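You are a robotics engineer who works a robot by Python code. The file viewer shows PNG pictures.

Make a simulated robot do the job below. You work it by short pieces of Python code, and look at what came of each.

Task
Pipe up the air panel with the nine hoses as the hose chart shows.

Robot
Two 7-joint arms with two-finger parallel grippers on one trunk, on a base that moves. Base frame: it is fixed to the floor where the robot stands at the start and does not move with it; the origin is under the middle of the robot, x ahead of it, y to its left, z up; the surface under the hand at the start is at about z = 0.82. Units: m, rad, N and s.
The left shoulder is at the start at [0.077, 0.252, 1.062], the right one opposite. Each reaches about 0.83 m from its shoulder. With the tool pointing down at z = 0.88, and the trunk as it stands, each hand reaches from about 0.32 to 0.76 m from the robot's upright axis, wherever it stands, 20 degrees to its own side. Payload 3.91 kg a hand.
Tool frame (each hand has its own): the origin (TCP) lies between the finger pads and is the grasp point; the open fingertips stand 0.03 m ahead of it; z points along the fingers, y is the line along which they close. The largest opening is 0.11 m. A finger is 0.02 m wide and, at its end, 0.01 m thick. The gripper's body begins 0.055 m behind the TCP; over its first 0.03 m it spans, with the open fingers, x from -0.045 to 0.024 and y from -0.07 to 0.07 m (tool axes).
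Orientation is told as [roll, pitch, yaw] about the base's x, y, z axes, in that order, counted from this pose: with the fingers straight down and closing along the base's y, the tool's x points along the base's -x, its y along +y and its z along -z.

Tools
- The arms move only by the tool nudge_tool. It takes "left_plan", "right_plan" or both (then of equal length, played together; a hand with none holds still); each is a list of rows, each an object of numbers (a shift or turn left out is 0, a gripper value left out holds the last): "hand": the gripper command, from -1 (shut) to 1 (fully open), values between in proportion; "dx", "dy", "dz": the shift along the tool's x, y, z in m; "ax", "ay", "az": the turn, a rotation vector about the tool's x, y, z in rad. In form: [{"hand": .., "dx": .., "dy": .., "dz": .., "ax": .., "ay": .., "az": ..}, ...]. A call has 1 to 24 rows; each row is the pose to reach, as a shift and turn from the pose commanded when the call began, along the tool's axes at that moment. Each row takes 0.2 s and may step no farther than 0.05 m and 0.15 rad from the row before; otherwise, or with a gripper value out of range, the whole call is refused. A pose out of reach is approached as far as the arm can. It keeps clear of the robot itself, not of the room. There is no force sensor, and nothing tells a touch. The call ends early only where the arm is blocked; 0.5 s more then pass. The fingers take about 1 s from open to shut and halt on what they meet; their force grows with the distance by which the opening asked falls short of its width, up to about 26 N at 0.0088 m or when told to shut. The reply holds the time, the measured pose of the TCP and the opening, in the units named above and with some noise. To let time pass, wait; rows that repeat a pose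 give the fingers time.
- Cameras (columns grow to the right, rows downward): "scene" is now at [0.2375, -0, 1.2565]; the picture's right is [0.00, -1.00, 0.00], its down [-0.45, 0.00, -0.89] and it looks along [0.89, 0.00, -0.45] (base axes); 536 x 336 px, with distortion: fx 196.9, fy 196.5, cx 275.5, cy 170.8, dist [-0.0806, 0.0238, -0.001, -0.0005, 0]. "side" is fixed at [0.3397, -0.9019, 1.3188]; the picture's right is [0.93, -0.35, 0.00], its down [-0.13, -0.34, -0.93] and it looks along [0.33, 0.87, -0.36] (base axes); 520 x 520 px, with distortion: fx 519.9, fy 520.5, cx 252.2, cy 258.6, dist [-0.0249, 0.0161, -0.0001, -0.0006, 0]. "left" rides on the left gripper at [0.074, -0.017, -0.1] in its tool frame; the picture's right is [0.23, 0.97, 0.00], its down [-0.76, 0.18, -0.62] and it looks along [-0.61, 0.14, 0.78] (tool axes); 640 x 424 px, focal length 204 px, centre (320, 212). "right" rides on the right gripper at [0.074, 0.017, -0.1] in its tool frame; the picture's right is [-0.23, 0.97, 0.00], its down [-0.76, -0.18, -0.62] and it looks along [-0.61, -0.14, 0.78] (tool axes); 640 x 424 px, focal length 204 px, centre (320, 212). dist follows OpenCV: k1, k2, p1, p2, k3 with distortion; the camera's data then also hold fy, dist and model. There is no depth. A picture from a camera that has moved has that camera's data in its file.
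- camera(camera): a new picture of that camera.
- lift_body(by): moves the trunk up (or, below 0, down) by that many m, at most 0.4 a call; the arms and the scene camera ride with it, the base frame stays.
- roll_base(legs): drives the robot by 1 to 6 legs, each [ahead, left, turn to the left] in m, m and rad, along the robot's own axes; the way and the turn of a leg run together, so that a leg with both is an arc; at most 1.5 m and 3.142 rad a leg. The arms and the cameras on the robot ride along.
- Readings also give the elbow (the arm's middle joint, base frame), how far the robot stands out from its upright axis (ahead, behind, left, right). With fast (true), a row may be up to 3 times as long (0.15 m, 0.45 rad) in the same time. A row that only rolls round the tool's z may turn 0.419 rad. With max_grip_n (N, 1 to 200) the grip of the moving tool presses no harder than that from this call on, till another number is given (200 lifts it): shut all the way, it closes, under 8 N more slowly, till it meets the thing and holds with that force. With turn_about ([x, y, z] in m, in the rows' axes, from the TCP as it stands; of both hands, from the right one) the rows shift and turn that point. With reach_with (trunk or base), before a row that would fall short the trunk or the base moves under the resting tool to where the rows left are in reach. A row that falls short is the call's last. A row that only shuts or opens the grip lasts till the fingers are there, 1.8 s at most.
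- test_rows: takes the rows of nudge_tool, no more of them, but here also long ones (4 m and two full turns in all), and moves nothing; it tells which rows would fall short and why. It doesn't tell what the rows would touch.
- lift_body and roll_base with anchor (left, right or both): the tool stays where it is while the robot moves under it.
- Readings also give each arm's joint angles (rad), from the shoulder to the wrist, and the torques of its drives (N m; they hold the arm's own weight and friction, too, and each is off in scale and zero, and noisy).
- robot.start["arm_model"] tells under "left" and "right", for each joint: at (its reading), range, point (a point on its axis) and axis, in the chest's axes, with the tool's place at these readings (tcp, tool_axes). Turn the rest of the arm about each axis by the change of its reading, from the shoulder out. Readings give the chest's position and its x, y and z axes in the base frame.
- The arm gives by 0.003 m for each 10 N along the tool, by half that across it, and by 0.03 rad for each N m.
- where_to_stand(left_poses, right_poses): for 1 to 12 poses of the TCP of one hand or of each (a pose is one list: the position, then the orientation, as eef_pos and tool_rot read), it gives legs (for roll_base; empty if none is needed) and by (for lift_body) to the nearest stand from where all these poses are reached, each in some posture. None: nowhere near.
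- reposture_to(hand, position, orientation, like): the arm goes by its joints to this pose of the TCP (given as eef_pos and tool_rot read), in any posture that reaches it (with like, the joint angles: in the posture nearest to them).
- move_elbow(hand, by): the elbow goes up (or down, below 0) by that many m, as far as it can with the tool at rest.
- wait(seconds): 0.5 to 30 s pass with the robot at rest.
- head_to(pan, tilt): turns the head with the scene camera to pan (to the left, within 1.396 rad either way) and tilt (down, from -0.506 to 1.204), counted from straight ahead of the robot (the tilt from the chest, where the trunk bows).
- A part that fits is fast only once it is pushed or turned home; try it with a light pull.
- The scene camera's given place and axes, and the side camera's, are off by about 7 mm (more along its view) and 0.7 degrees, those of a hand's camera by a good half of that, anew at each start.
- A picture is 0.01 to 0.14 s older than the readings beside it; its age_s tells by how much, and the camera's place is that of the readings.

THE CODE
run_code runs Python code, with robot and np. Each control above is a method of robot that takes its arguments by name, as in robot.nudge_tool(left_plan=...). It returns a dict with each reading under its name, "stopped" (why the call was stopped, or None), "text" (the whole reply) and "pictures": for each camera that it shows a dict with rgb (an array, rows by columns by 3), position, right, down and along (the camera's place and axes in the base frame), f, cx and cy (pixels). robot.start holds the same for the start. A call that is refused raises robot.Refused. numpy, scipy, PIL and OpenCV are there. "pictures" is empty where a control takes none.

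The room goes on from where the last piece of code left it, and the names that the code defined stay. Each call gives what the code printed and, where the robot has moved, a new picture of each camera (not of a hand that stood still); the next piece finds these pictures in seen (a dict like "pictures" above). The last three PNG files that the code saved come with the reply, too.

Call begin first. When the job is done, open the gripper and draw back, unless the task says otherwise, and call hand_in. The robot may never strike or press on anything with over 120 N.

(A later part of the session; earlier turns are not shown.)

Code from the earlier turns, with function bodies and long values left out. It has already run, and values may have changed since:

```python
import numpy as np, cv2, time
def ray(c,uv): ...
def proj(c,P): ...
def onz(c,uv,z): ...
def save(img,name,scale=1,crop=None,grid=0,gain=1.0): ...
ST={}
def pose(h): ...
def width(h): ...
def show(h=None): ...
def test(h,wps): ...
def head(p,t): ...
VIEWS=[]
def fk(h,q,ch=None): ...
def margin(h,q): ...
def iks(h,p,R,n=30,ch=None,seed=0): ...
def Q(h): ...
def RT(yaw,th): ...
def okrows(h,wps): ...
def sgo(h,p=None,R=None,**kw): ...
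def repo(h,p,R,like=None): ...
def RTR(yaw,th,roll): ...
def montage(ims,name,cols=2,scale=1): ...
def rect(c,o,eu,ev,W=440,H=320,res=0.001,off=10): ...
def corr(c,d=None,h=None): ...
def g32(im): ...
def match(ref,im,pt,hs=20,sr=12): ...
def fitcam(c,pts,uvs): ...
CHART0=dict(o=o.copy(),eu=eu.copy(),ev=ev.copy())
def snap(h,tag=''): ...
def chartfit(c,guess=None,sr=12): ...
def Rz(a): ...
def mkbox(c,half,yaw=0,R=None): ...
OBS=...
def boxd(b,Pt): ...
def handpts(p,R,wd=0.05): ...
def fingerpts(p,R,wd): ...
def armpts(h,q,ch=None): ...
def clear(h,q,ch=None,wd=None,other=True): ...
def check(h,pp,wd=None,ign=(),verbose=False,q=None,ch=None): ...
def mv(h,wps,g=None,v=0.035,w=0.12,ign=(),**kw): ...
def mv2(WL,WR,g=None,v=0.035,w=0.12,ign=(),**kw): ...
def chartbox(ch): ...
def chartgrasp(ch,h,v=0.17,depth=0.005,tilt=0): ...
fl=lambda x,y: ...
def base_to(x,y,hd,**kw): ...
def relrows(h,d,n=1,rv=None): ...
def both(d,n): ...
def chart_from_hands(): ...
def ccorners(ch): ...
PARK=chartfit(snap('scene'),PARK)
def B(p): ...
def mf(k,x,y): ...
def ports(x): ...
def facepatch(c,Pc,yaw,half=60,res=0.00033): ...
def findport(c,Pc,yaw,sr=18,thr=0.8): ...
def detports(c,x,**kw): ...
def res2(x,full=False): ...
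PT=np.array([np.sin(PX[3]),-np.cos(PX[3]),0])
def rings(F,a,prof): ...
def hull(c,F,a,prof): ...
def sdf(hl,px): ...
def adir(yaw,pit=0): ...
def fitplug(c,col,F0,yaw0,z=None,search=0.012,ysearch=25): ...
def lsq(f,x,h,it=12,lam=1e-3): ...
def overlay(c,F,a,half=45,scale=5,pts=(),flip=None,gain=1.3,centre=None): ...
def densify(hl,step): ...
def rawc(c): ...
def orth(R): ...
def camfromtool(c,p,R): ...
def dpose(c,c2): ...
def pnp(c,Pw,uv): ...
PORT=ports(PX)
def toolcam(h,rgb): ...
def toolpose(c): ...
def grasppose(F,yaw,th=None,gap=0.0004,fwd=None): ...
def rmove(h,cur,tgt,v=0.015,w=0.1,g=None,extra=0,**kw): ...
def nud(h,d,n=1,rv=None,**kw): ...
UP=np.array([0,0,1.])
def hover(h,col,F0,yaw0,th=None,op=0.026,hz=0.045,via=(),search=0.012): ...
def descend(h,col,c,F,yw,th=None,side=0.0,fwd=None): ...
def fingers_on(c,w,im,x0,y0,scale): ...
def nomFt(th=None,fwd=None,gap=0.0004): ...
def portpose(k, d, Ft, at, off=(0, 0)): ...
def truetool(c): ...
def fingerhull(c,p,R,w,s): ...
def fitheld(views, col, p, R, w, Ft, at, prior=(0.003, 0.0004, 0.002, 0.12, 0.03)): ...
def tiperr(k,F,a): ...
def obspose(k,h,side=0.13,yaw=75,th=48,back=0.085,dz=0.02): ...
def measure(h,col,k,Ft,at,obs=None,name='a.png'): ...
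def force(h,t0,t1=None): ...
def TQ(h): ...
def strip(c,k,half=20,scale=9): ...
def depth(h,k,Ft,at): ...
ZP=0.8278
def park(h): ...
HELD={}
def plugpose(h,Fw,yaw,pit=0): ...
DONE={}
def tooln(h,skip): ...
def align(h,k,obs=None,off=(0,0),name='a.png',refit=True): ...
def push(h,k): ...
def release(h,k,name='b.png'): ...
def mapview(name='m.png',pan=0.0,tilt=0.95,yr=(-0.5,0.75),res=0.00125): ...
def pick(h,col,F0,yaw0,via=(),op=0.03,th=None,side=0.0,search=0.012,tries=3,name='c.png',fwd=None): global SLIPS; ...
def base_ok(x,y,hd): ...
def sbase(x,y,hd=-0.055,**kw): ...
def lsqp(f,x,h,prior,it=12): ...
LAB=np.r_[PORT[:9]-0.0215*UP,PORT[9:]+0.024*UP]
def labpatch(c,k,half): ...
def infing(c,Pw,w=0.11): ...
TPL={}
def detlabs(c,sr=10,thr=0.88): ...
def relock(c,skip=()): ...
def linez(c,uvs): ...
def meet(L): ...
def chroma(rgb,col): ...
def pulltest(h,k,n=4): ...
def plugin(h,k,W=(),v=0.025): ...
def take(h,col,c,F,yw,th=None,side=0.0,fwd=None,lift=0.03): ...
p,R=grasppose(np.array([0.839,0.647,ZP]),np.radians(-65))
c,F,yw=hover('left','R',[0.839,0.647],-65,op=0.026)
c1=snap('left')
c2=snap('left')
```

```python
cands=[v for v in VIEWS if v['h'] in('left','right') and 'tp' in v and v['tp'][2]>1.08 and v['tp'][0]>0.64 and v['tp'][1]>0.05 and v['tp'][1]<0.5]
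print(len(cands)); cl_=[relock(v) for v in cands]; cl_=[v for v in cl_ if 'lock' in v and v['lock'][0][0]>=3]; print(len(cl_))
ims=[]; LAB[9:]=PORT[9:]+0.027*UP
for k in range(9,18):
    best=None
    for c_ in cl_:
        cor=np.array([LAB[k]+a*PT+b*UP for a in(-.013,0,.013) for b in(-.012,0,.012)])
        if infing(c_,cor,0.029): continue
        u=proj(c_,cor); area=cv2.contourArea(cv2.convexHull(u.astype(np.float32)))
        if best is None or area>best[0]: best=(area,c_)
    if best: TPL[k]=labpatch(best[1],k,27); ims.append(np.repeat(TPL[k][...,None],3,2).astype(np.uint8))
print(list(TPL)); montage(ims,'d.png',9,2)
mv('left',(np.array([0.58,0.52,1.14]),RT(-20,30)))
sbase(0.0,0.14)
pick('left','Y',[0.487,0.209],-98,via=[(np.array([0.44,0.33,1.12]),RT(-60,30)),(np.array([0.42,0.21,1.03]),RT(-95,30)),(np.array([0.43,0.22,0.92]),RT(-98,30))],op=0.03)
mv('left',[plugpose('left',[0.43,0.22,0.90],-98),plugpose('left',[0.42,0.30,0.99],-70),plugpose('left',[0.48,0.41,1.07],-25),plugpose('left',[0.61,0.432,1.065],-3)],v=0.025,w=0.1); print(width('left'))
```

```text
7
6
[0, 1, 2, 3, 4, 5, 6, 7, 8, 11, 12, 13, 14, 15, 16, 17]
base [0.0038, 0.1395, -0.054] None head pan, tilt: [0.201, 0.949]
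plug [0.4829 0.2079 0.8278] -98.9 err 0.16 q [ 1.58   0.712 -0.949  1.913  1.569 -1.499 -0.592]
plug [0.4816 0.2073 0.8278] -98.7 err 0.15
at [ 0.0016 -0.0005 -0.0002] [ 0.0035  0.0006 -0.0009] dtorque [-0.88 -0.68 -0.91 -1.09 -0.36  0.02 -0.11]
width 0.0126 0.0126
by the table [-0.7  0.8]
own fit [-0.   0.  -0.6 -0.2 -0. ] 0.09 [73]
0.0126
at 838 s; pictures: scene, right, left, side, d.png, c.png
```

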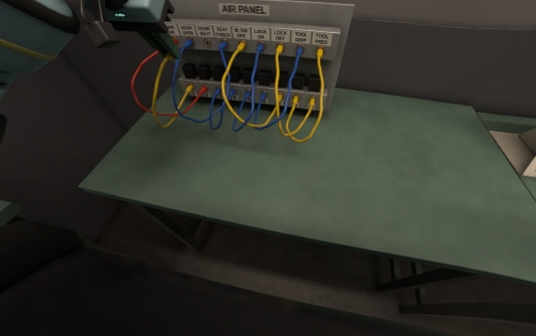

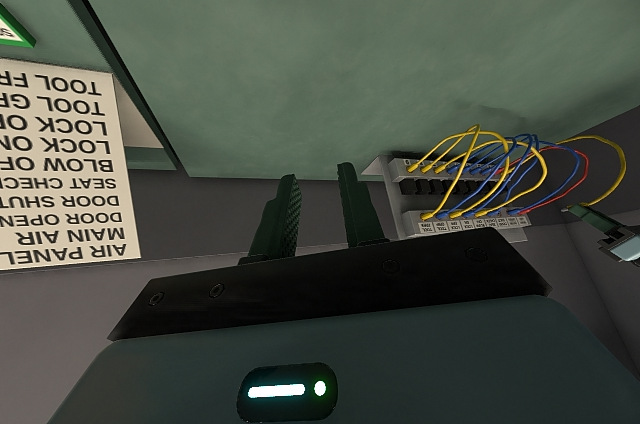

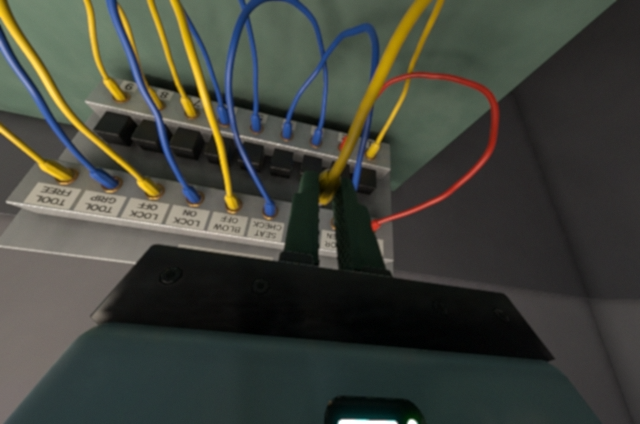

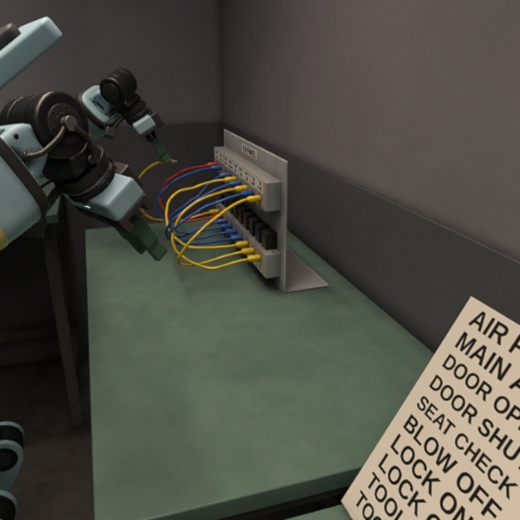

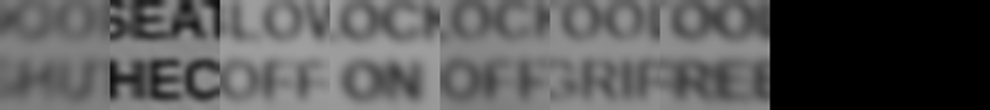

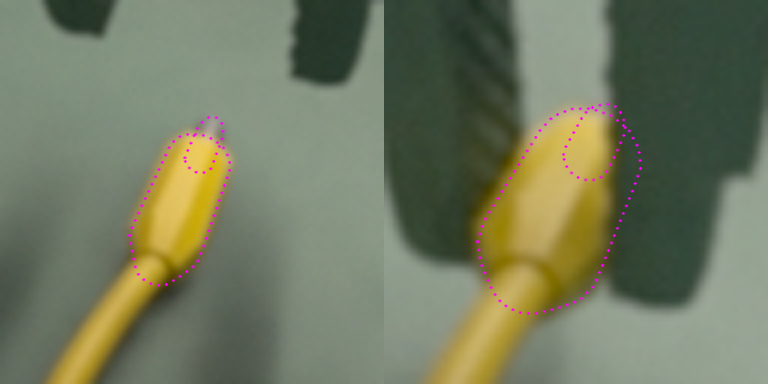

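```python
import inspect
print(HELD, DONE)
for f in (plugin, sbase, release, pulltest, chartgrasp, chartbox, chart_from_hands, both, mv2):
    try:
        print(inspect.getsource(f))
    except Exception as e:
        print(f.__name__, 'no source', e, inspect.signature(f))
print(pose('left'), width('left'))
```

```text
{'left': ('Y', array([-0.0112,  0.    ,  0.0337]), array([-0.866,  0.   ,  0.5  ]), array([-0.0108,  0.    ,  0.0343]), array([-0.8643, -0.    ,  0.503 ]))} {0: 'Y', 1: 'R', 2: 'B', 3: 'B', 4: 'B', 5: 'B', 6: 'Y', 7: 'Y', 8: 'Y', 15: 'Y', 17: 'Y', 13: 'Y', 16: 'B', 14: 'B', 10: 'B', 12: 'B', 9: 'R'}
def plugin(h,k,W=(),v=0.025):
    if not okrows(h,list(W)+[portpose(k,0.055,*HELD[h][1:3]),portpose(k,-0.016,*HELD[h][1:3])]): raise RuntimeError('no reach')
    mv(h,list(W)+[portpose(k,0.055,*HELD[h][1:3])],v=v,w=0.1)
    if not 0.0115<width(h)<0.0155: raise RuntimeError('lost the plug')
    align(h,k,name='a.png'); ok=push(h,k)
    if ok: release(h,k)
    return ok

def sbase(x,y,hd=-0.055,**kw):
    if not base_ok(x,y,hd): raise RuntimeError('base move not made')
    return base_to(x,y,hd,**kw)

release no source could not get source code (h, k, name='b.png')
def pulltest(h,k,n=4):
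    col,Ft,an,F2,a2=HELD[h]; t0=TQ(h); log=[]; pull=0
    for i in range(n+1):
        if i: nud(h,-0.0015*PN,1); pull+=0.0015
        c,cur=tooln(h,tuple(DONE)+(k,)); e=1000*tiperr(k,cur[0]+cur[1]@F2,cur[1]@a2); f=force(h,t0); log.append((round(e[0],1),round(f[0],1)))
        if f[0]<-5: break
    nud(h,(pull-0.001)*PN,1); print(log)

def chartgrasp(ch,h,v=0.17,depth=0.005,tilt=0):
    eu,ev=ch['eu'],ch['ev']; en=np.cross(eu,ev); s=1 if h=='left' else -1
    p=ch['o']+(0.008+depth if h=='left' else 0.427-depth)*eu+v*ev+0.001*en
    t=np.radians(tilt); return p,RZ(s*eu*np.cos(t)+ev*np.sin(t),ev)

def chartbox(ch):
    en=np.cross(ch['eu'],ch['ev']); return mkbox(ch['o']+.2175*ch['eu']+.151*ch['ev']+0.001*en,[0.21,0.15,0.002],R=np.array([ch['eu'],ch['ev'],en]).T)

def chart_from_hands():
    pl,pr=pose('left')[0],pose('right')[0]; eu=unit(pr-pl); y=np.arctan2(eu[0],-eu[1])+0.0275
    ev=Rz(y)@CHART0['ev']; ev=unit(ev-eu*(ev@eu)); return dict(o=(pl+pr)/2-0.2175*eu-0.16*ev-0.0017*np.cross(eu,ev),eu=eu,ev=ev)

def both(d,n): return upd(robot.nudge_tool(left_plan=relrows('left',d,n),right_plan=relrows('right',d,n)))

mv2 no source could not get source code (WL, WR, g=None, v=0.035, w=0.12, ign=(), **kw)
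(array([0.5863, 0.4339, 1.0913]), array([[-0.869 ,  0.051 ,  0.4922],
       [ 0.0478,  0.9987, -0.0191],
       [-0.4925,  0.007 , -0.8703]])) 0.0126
at 838 s; pictures: none, as the robot has not moved
```

```python
sbase(0.055,0.13)
print(plugin('left',11))
show()
```

```text
base [0.0507, 0.1292, -0.05] None head pan, tilt: [0.201, 0.949]
own fit [-0.  -0.  -0.   0.2  0. ] 0.27 [71]
tip mm (in,right,up) [-11.3   1.3   1.7] lock (0, 3)
tip mm (in,right,up) [-3.3 -1.   0.7] lock (0, 3)
tip mm (in,right,up) [-3.4 -0.6  0.5]
HOME ['0.0:-3.4/0N', '3.0:-1.9/1N', '6.0:1.5/0N', '9.0:4.3/3N', '12.0:6.7/4N', '15.0:8.1/5N', '18.0:9.8/9N', '21.0:13.2/10N', '24.0:15.1/15N', '27.0:15.2/22N', '19.6:14.9/3N', '18.1:15.3/0N', '16.6:15.1/-4N'] side [-0.   0.6] w 0.0126
True
left [0.6883, 0.4303, 1.1035] [-0.003, -0.525, -0.05] w 0.0277 q [2.011, 0.799, -0.857, 1.578, 1.15, -1.792, 0.576] elbow [0.3974, 0.5877, 1.0859]
right [0.4733, -0.2535, 1.098] [0.001, -0.616, 0.44] w 0.0286 q [2.234, 1.478, -1.127, 2.159, 1.765, -1.436, 0.251] elbow [0.1523, -0.4577, 1.1095]
at 852 s; pictures: scene, right, left, side, a.png, b.png
```

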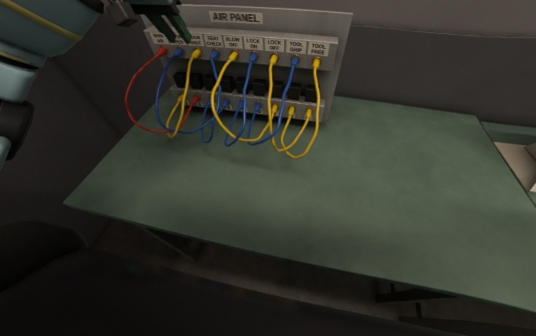

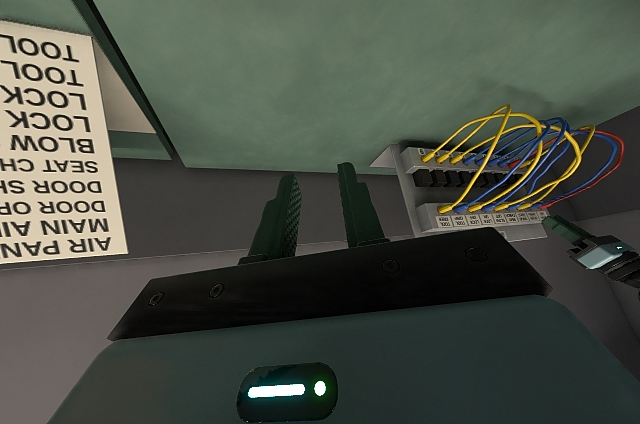

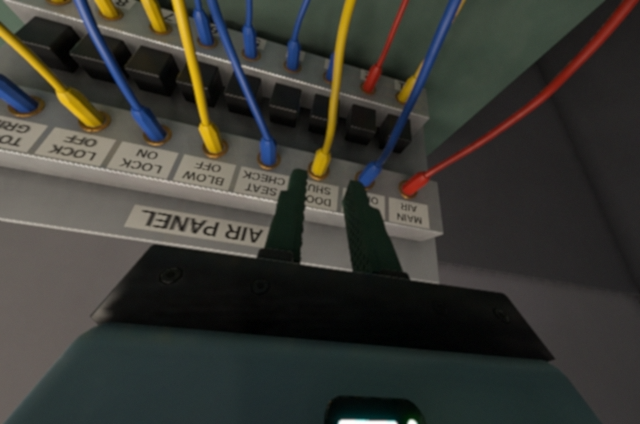

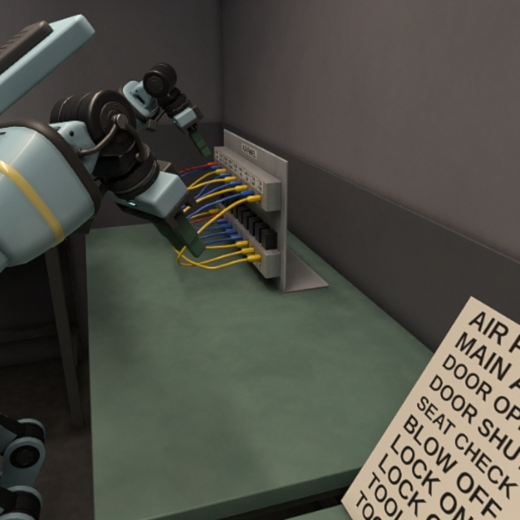

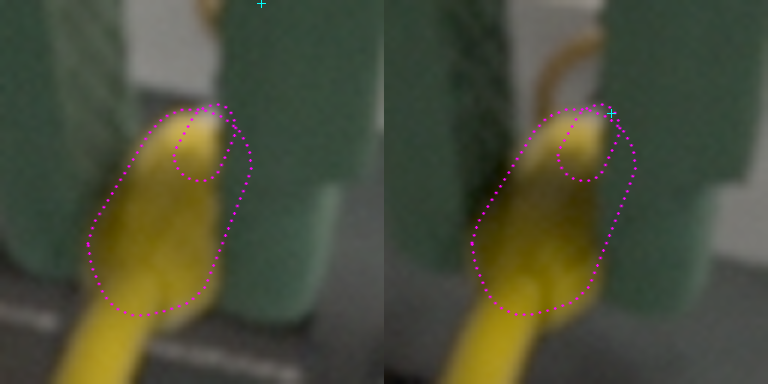

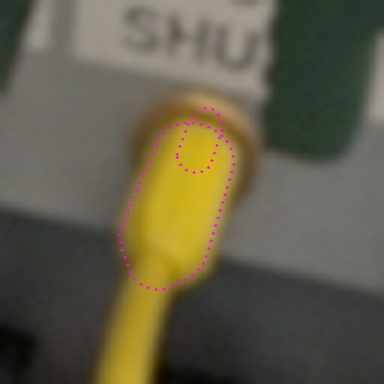

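```python
import cv2
from PIL import Image
mv('left',[(np.array([0.62,0.43,1.14]),RT(-3,30)),(np.array([0.56,0.40,1.14]),RT(-3,30))])
head(0.35,0.75)
c=snap('scene'); im=Image.fromarray(c['rgb']); print(im.size)
u=proj(c,np.array([0.70,0.33,0.95])); print(u)
u=np.ravel(u)
im.crop((int(u[0]-130),int(u[1]-90),int(u[0]+130),int(u[1]+90))).resize((1300,900),Image.LANCZOS).save('a.png')
c=snap('left'); Image.fromarray(c['rgb']).rotate(180).resize((1280,848),Image.LANCZOS).save('b.png')
show()
```

```text
(536, 336)
[264.8832 139.2481]
left [0.5601, 0.4, 1.1376] [-0.004, -0.524, -0.05] w 0.0277 q [2.086, 0.923, -0.799, 2.012, 1.403, -1.984, 0.927] elbow [0.3679, 0.6191, 1.1031]
right [0.4733, -0.2534, 1.098] [-0.001, -0.616, 0.44] w 0.0286 q [2.239, 1.477, -1.124, 2.155, 1.768, -1.442, 0.251] elbow [0.1534, -0.457, 1.1084]
at 854 s; pictures: scene, left, side, a.png, b.png
```

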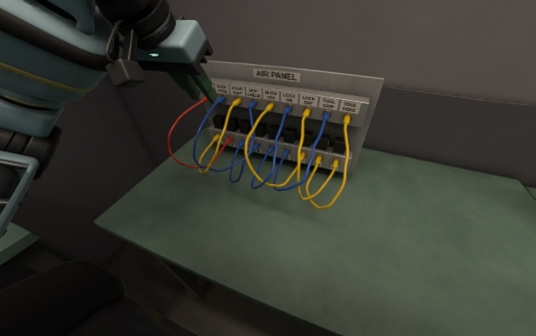

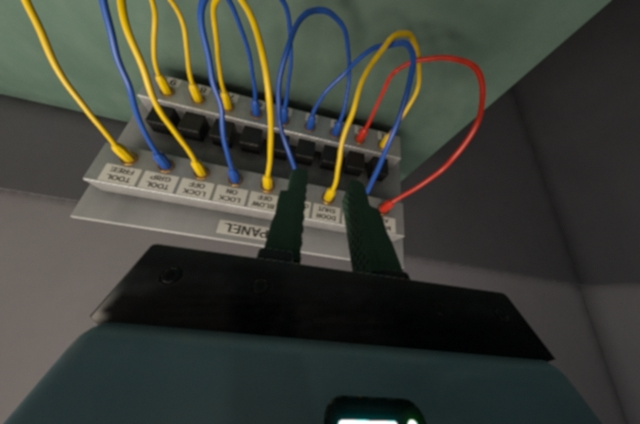

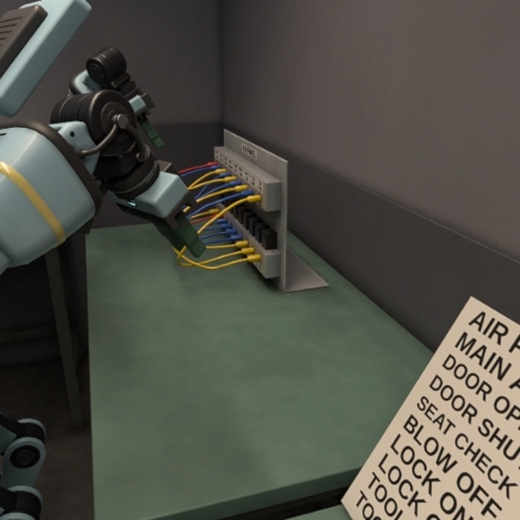

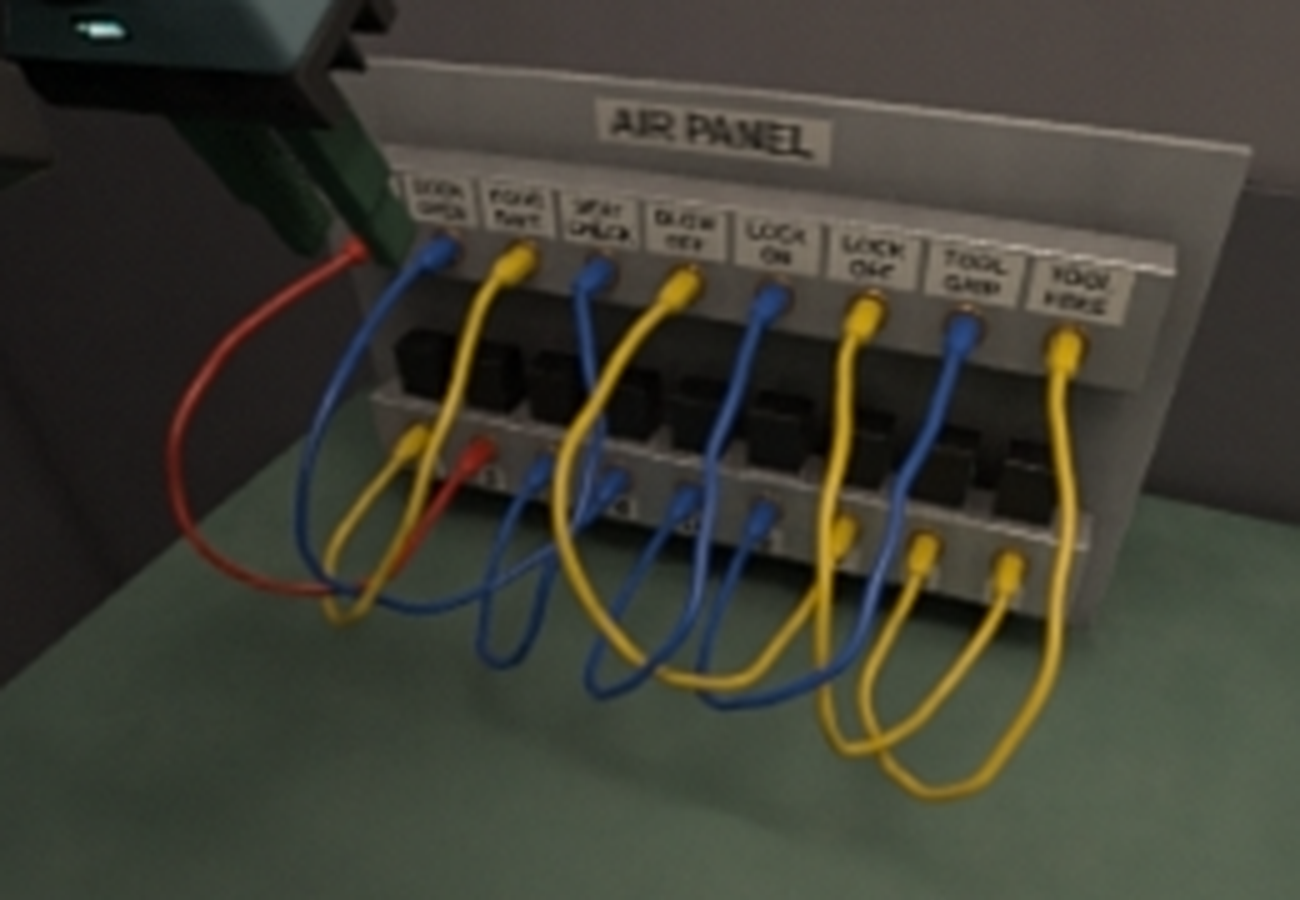

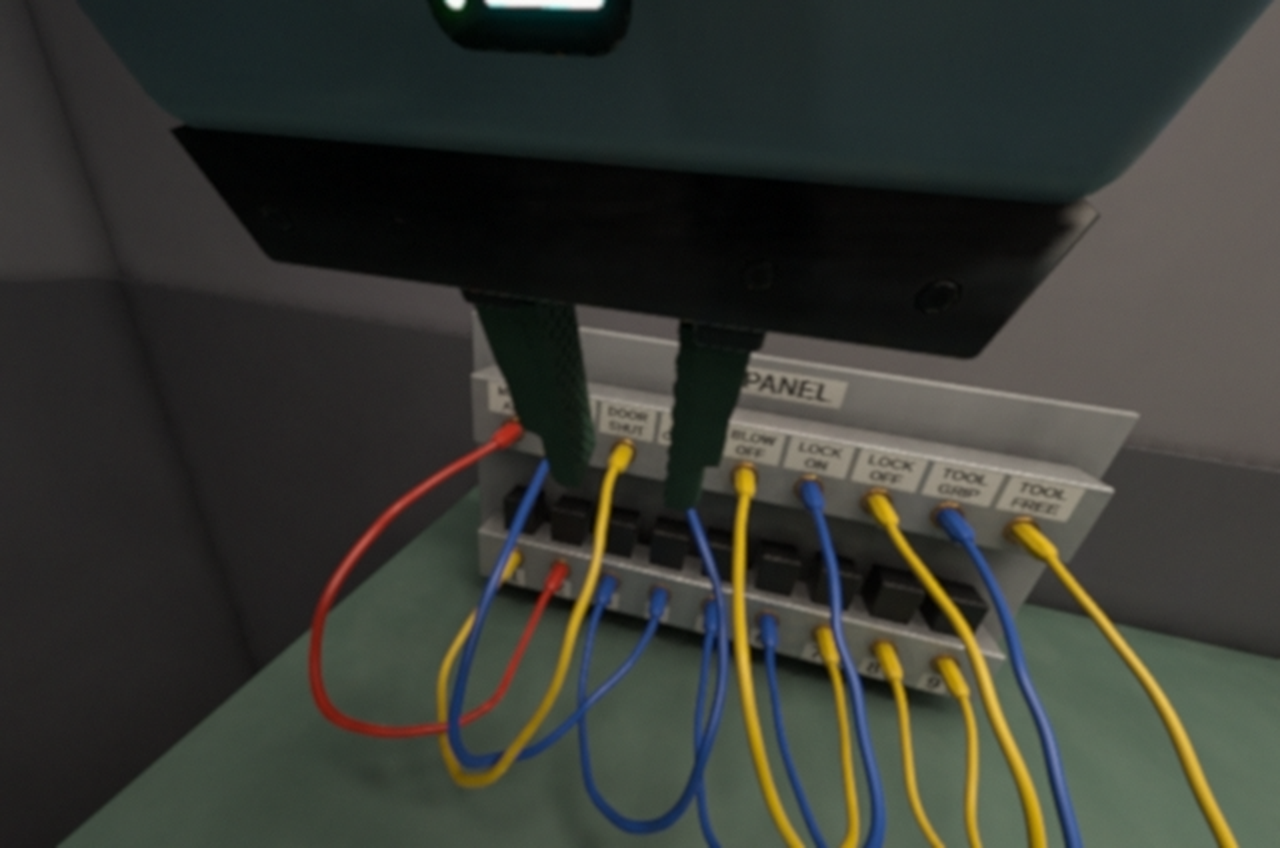

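```python
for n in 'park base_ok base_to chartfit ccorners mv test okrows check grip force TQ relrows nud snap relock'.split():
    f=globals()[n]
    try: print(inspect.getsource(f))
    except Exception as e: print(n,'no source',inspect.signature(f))
print(CHART0); print(PARK); print(ccorners(CHART0)); print(ccorners(PARK)); print(OBS.keys())
print([k for k in ST.keys()])
import os; print(sorted(os.listdir('.')))
```

```text
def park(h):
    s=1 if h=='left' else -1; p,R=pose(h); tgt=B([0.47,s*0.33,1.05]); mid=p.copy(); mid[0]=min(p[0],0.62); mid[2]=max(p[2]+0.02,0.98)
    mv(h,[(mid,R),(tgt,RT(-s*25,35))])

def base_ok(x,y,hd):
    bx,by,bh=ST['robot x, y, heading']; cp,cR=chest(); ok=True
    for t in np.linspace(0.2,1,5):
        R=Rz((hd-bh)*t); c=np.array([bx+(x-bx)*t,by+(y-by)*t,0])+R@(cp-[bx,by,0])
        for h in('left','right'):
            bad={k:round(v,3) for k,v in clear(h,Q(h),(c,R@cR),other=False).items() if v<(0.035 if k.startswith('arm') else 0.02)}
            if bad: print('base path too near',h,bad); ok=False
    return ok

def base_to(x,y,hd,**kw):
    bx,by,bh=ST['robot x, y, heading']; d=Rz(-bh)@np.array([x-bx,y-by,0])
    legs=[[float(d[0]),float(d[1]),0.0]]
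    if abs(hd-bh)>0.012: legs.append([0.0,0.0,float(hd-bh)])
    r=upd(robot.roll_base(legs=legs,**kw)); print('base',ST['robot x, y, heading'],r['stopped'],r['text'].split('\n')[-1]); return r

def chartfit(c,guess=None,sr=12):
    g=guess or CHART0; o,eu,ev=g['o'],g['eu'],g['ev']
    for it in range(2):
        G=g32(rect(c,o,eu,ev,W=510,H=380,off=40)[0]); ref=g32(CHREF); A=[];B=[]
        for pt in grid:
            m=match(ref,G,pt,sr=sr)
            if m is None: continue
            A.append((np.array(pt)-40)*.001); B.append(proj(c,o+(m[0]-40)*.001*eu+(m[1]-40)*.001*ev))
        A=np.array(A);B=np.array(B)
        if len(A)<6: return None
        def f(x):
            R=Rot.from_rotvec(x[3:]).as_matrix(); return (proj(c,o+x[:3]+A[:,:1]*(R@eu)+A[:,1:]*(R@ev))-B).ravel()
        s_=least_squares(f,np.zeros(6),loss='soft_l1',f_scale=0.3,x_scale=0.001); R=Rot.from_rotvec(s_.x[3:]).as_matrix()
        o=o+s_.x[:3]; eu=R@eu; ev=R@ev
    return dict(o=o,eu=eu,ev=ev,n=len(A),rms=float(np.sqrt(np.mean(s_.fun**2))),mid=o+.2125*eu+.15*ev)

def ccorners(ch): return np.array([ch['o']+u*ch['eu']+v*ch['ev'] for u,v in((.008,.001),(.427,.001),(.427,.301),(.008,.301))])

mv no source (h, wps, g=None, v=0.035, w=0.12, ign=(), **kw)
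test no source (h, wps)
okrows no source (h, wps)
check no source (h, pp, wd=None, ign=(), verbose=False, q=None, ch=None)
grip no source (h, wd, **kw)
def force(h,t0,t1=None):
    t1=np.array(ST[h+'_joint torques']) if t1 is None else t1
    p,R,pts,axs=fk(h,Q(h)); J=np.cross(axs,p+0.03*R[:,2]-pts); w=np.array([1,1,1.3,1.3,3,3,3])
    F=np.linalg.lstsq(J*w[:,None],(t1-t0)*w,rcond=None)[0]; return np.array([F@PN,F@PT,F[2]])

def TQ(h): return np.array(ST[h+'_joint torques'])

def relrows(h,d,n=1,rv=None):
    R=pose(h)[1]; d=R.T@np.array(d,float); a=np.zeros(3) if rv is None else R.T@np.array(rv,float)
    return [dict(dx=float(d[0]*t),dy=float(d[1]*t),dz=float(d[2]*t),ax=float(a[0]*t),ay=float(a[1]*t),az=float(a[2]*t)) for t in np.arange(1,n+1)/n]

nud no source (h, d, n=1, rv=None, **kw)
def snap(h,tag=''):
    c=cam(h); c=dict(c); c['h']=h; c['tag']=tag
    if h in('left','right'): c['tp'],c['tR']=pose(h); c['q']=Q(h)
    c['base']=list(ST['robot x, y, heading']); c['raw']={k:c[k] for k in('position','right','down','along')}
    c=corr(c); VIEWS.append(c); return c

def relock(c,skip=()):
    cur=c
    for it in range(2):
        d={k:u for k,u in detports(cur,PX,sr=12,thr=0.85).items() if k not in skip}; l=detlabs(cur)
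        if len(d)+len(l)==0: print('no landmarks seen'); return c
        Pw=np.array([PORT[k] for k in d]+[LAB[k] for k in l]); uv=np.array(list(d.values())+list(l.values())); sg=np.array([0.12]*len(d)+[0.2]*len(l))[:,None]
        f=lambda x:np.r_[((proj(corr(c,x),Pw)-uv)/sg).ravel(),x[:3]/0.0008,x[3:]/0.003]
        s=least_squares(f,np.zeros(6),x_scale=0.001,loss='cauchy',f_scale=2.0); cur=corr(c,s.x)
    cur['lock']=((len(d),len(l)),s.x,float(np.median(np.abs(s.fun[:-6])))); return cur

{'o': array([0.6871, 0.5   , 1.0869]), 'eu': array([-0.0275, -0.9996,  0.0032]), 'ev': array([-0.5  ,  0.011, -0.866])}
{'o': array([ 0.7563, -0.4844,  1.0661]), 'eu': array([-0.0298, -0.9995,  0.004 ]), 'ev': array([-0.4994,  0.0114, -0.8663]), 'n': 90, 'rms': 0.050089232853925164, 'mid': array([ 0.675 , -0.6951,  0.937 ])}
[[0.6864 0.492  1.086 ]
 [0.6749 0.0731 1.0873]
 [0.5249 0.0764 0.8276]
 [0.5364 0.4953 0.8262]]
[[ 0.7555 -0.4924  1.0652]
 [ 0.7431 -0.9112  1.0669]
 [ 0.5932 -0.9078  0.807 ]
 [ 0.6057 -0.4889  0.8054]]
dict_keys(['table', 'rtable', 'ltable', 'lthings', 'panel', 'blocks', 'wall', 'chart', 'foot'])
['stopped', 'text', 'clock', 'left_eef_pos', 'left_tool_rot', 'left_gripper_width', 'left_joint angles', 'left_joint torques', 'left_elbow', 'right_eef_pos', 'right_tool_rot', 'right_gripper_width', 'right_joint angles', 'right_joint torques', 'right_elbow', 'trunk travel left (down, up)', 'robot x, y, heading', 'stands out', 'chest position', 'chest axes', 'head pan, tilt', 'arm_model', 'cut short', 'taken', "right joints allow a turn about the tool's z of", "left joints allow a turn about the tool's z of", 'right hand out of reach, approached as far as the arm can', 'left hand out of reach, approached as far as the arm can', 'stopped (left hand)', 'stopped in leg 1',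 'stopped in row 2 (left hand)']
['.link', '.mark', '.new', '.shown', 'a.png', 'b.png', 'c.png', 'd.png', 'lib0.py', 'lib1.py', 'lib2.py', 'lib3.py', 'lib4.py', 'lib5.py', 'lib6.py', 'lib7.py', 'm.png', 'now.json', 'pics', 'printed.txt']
at 854 s; pictures: none, as the robot has not moved
```

```python
VH=[snap('left'),snap('scene')]
mv('left',[(B([0.44,0.36,1.10]),RT(-28,35))])
VH.append(snap('left'))
sbase(-0.06,0.13)
VH+= [snap('side'),snap('scene'),snap('left'),snap('right')]
Image.fromarray(VH[3]['rgb']).crop((130,110,350,330)).resize((880,880),Image.LANCZOS).save('a.png')
show()
print(os.listdir('pics')[-10:], len(os.listdir('pics')))
```

```text
base [-0.0612, 0.1329, -0.051] None head pan, tilt: [0.349, 0.75]
left [0.3979, 0.4664, 1.1029] [0.001, -0.608, -0.493] w 0.0277 q [1.763, 1.382, -0.574, 2.164, 1.691, -1.576, 0.344] elbow [0.1233, 0.6978, 1.0873]
right [0.3587, -0.2538, 1.0993] [-0.001, -0.616, 0.439] w 0.0286 q [2.239, 1.477, -1.124, 2.155, 1.768, -1.442, 0.251] elbow [0.0408, -0.4553, 1.1041]
['1158_left.json', '300_side.png', '1199_left.json', '1083_left.png', '1233_right.json', '588_left.json', '501_left.png', '1297_left.json', '238_right.png', '1469_left.png'] 1912
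at 857 s; pictures: scene, right, left, side, a.png
```

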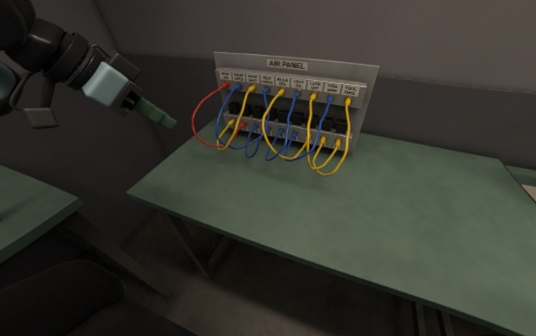

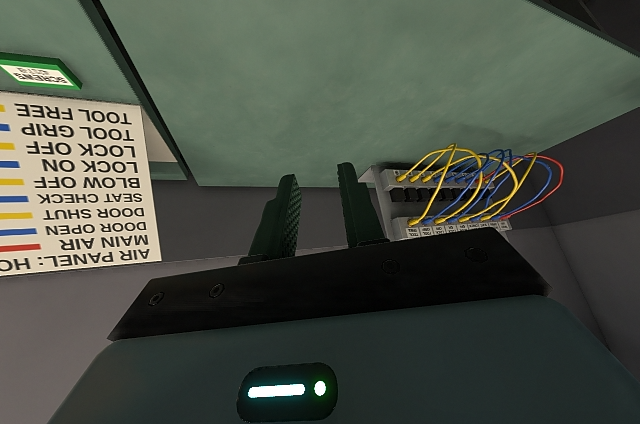

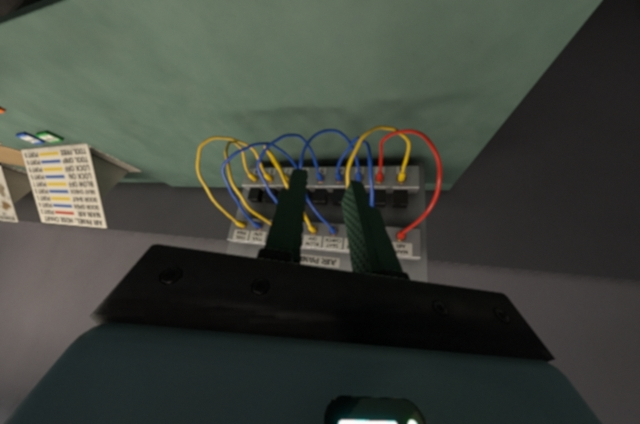

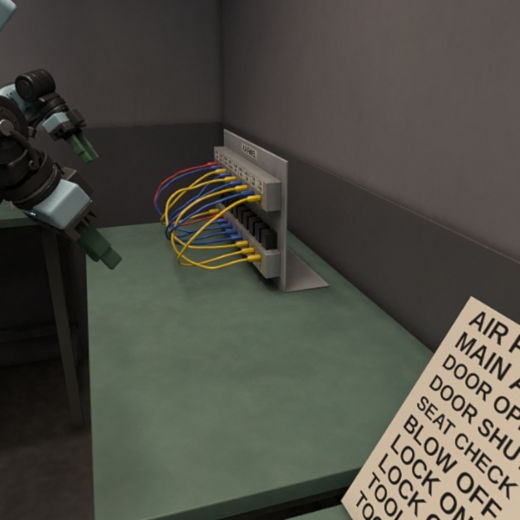

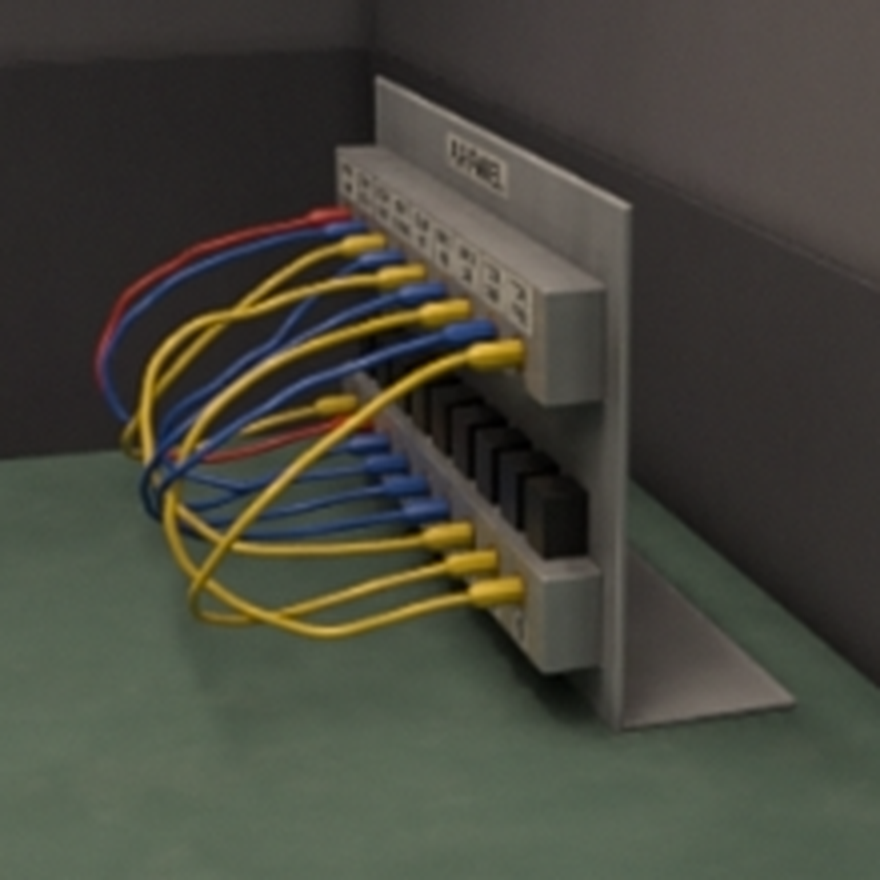

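```python
fs=sorted([f for f in os.listdir('pics') if f.endswith('side.png')],key=lambda s:int(s.split('_')[0]))
print(fs[:40])
ims=[Image.open('pics/'+f).crop((120,90,360,330)).resize((480,480),Image.LANCZOS) for f in fs[:12]]
M=Image.new('RGB',(480*4,480*3))
for i,im in enumerate(ims): M.paste(im,(480*(i%4),480*(i//4)))
M.save('a.png')
Image.open('pics/'+fs[0]).crop((130,110,350,330)).resize((880,880),Image.LANCZOS).save('b.png')
```

```text
['000_side.png', '001_side.png', '008_side.png', '019_side.png', '023_side.png', '027_side.png', '034_side.png', '052_side.png', '094_side.png', '107_side.png', '115_side.png', '120_side.png', '121_side.png', '125_side.png', '128_side.png', '132_side.png', '134_side.png', '137_side.png', '146_side.png', '156_side.png', '160_side.png', '162_side.png', '167_side.png', '178_side.png', '182_side.png', '192_side.png', '196_side.png', '207_side.png', '215_side.png', '224_side.png', '267_side.png', '280_side.png', '285_side.png', '291_side.png', '300_side.png', '311_side.png', '323_side.png', '342_side.png', '347_side.png', '353_side.png']
at 857 s; pictures: a.png, b.png
```

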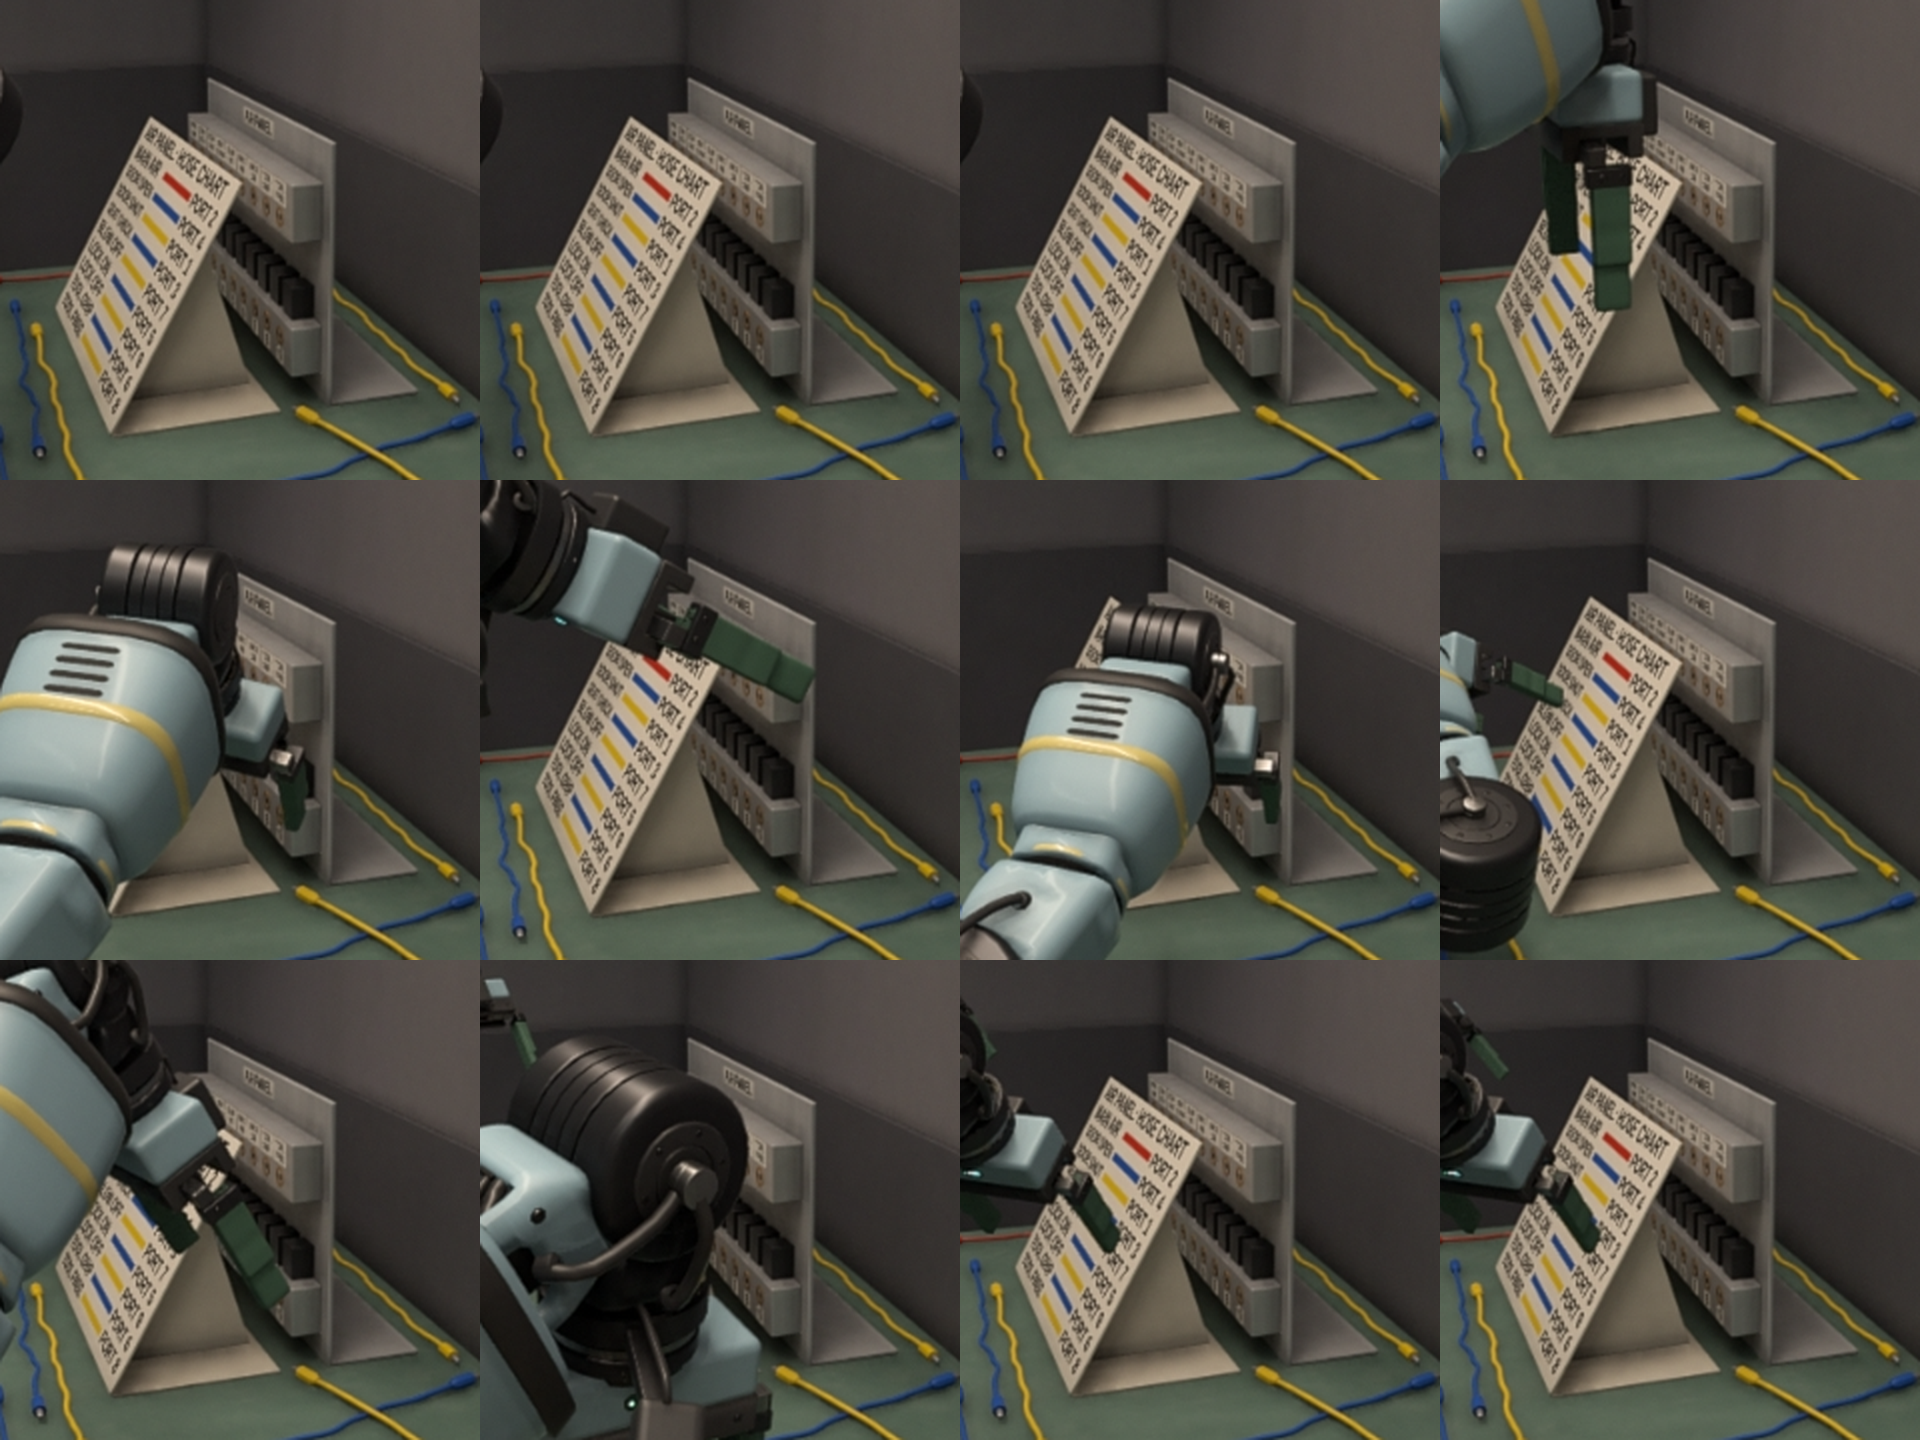

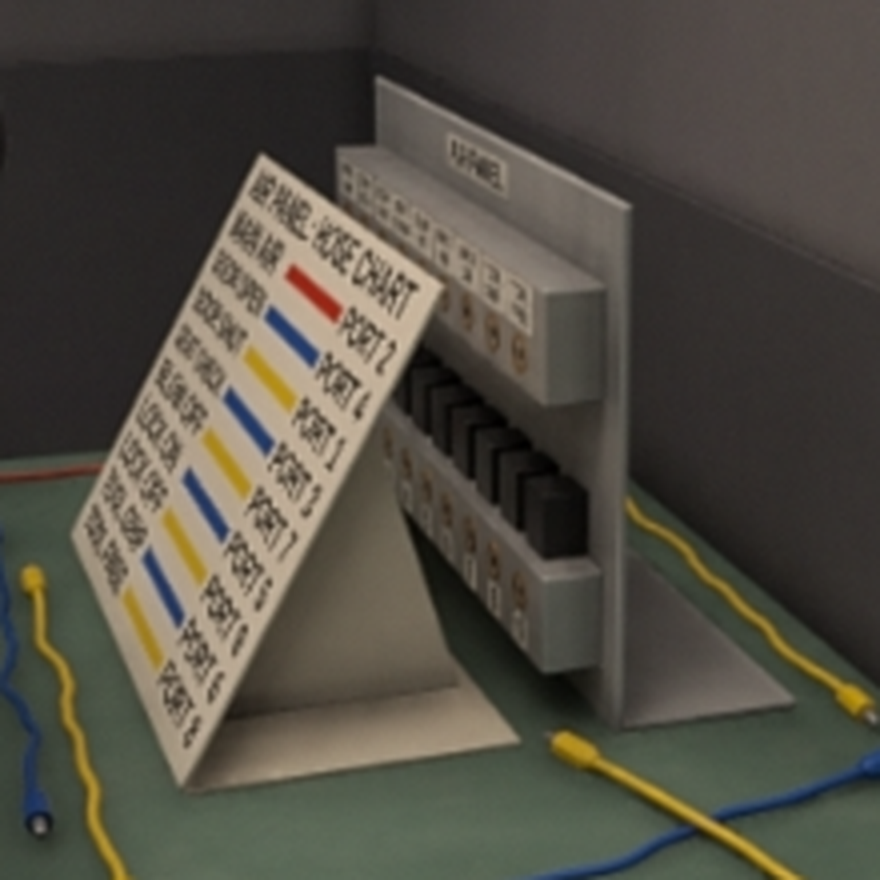

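```python
c0=VH[3]
def onplane(c,uv,p0,n):
    P=onz(c,uv,0.0); d=np.ravel(P)-c['position']; return c['position']+d*((p0-c['position'])@n)/(d@n)
pw=CHART0['o']+(0.427-0.085)*CHART0['eu']
for name,(a,b) in dict(wb=(455,686),wt=(384,432),wf=(225,717)).items():
    print(name,onplane(c0,np.array([130+a/4-0.4,110+b/4-0.4]),pw,CHART0['eu']))
head(-0.9,0.5)
c=snap('scene'); Image.fromarray(c['rgb']).resize((1340,840),Image.LANCZOS).save('a.png')
for h in('left','right'):
    p,R=chartgrasp(PARK,h,v=0.16,tilt=25); print(h,p,R[:,2],p-0.07*R[:,2])
print(OBS['rtable'],OBS['foot'])
print(ST['stands out'],ST['trunk travel left (down, up)'],ST['chest position'])
```

```text
Traceback (most recent call last):
  File "code109", line 3, in onplane
    P=onz(c,uv,0.0); d=np.ravel(P)-c['position']; return c['position']+d*((p0-c['position'])@n)/(d@n)
  File "code109", line 3, in onplane
    P=onz(c,uv,0.0); d=np.ravel(P)-c['position']; return c['position']+d*((p0-c['position'])@n)/(d@n)
  File "code109", line 3, in onplane
    P=onz(c,uv,0.0); d=np.ravel(P)-c['position']; return c['position']+d*((p0-c['position'])@n)/(d@n)
RecursionError: maximum recursion depth exceeded
at 857 s; pictures: none, as the robot has not moved
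```

```python
import re
def onplane(c,uv,p0,n):
    o,d=ray(c,uv); n=np.array(n,float); return o+d*((np.array(p0)-o)@n)/(d@n)
c0=VH[3]
pw=CHART0['o']+(0.427-0.085)*CHART0['eu']
for name,(a,b) in dict(wb=(455,686),wt=(384,432),wf=(225,717)).items():
    print(name,onplane(c0,np.array([130+a/4-0.4,110+b/4-0.4]),pw,CHART0['eu']))
head(-0.9,0.5)
c=snap('scene'); Image.fromarray(c['rgb']).resize((1340,840),Image.LANCZOS).save('a.png')
for h in('left','right'):
    p,R=chartgrasp(PARK,h,v=0.16,tilt=25); print(h,p,R[:,2],p-0.07*R[:,2])
print(OBS['rtable'],OBS['foot'])
print(ST['stands out'],ST['trunk travel left (down, up)'],ST['chest position'])
```

```text
wb [0.7066 0.1564 0.8237]
wt [0.6673 0.158  0.9841]
wf [0.5685 0.1602 0.8248]
left [ 0.6768 -0.4956  0.927 ] [-0.238  -0.9011 -0.3625] [ 0.6935 -0.4325  0.9524]
right [ 0.6647 -0.9044  0.9287] [-0.1841  0.9107 -0.3698] [ 0.6776 -0.9681  0.9546]
(array([ 0.56, -1.08,  0.79]), array([0.335, 0.6  , 0.025]), array([[ 0.9985,  0.055 ,  0.    ],
       [-0.055 ,  0.9985, -0.    ],
       [-0.    ,  0.    ,  1.    ]])) (array([0.8445, 0.3204, 0.8227]), array([0.056, 0.267, 0.003]), array([[ 0.9986,  0.053 ,  0.    ],
       [-0.053 ,  0.9986, -0.    ],
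       [-0.    ,  0.    ,  1.    ]]))
[0.473, 0.306, 0.65, 0.65] [-0.35, 0.164] [-0.0052, 0.1272, 1.0973]
at 859 s; pictures: scene, side, a.png
```

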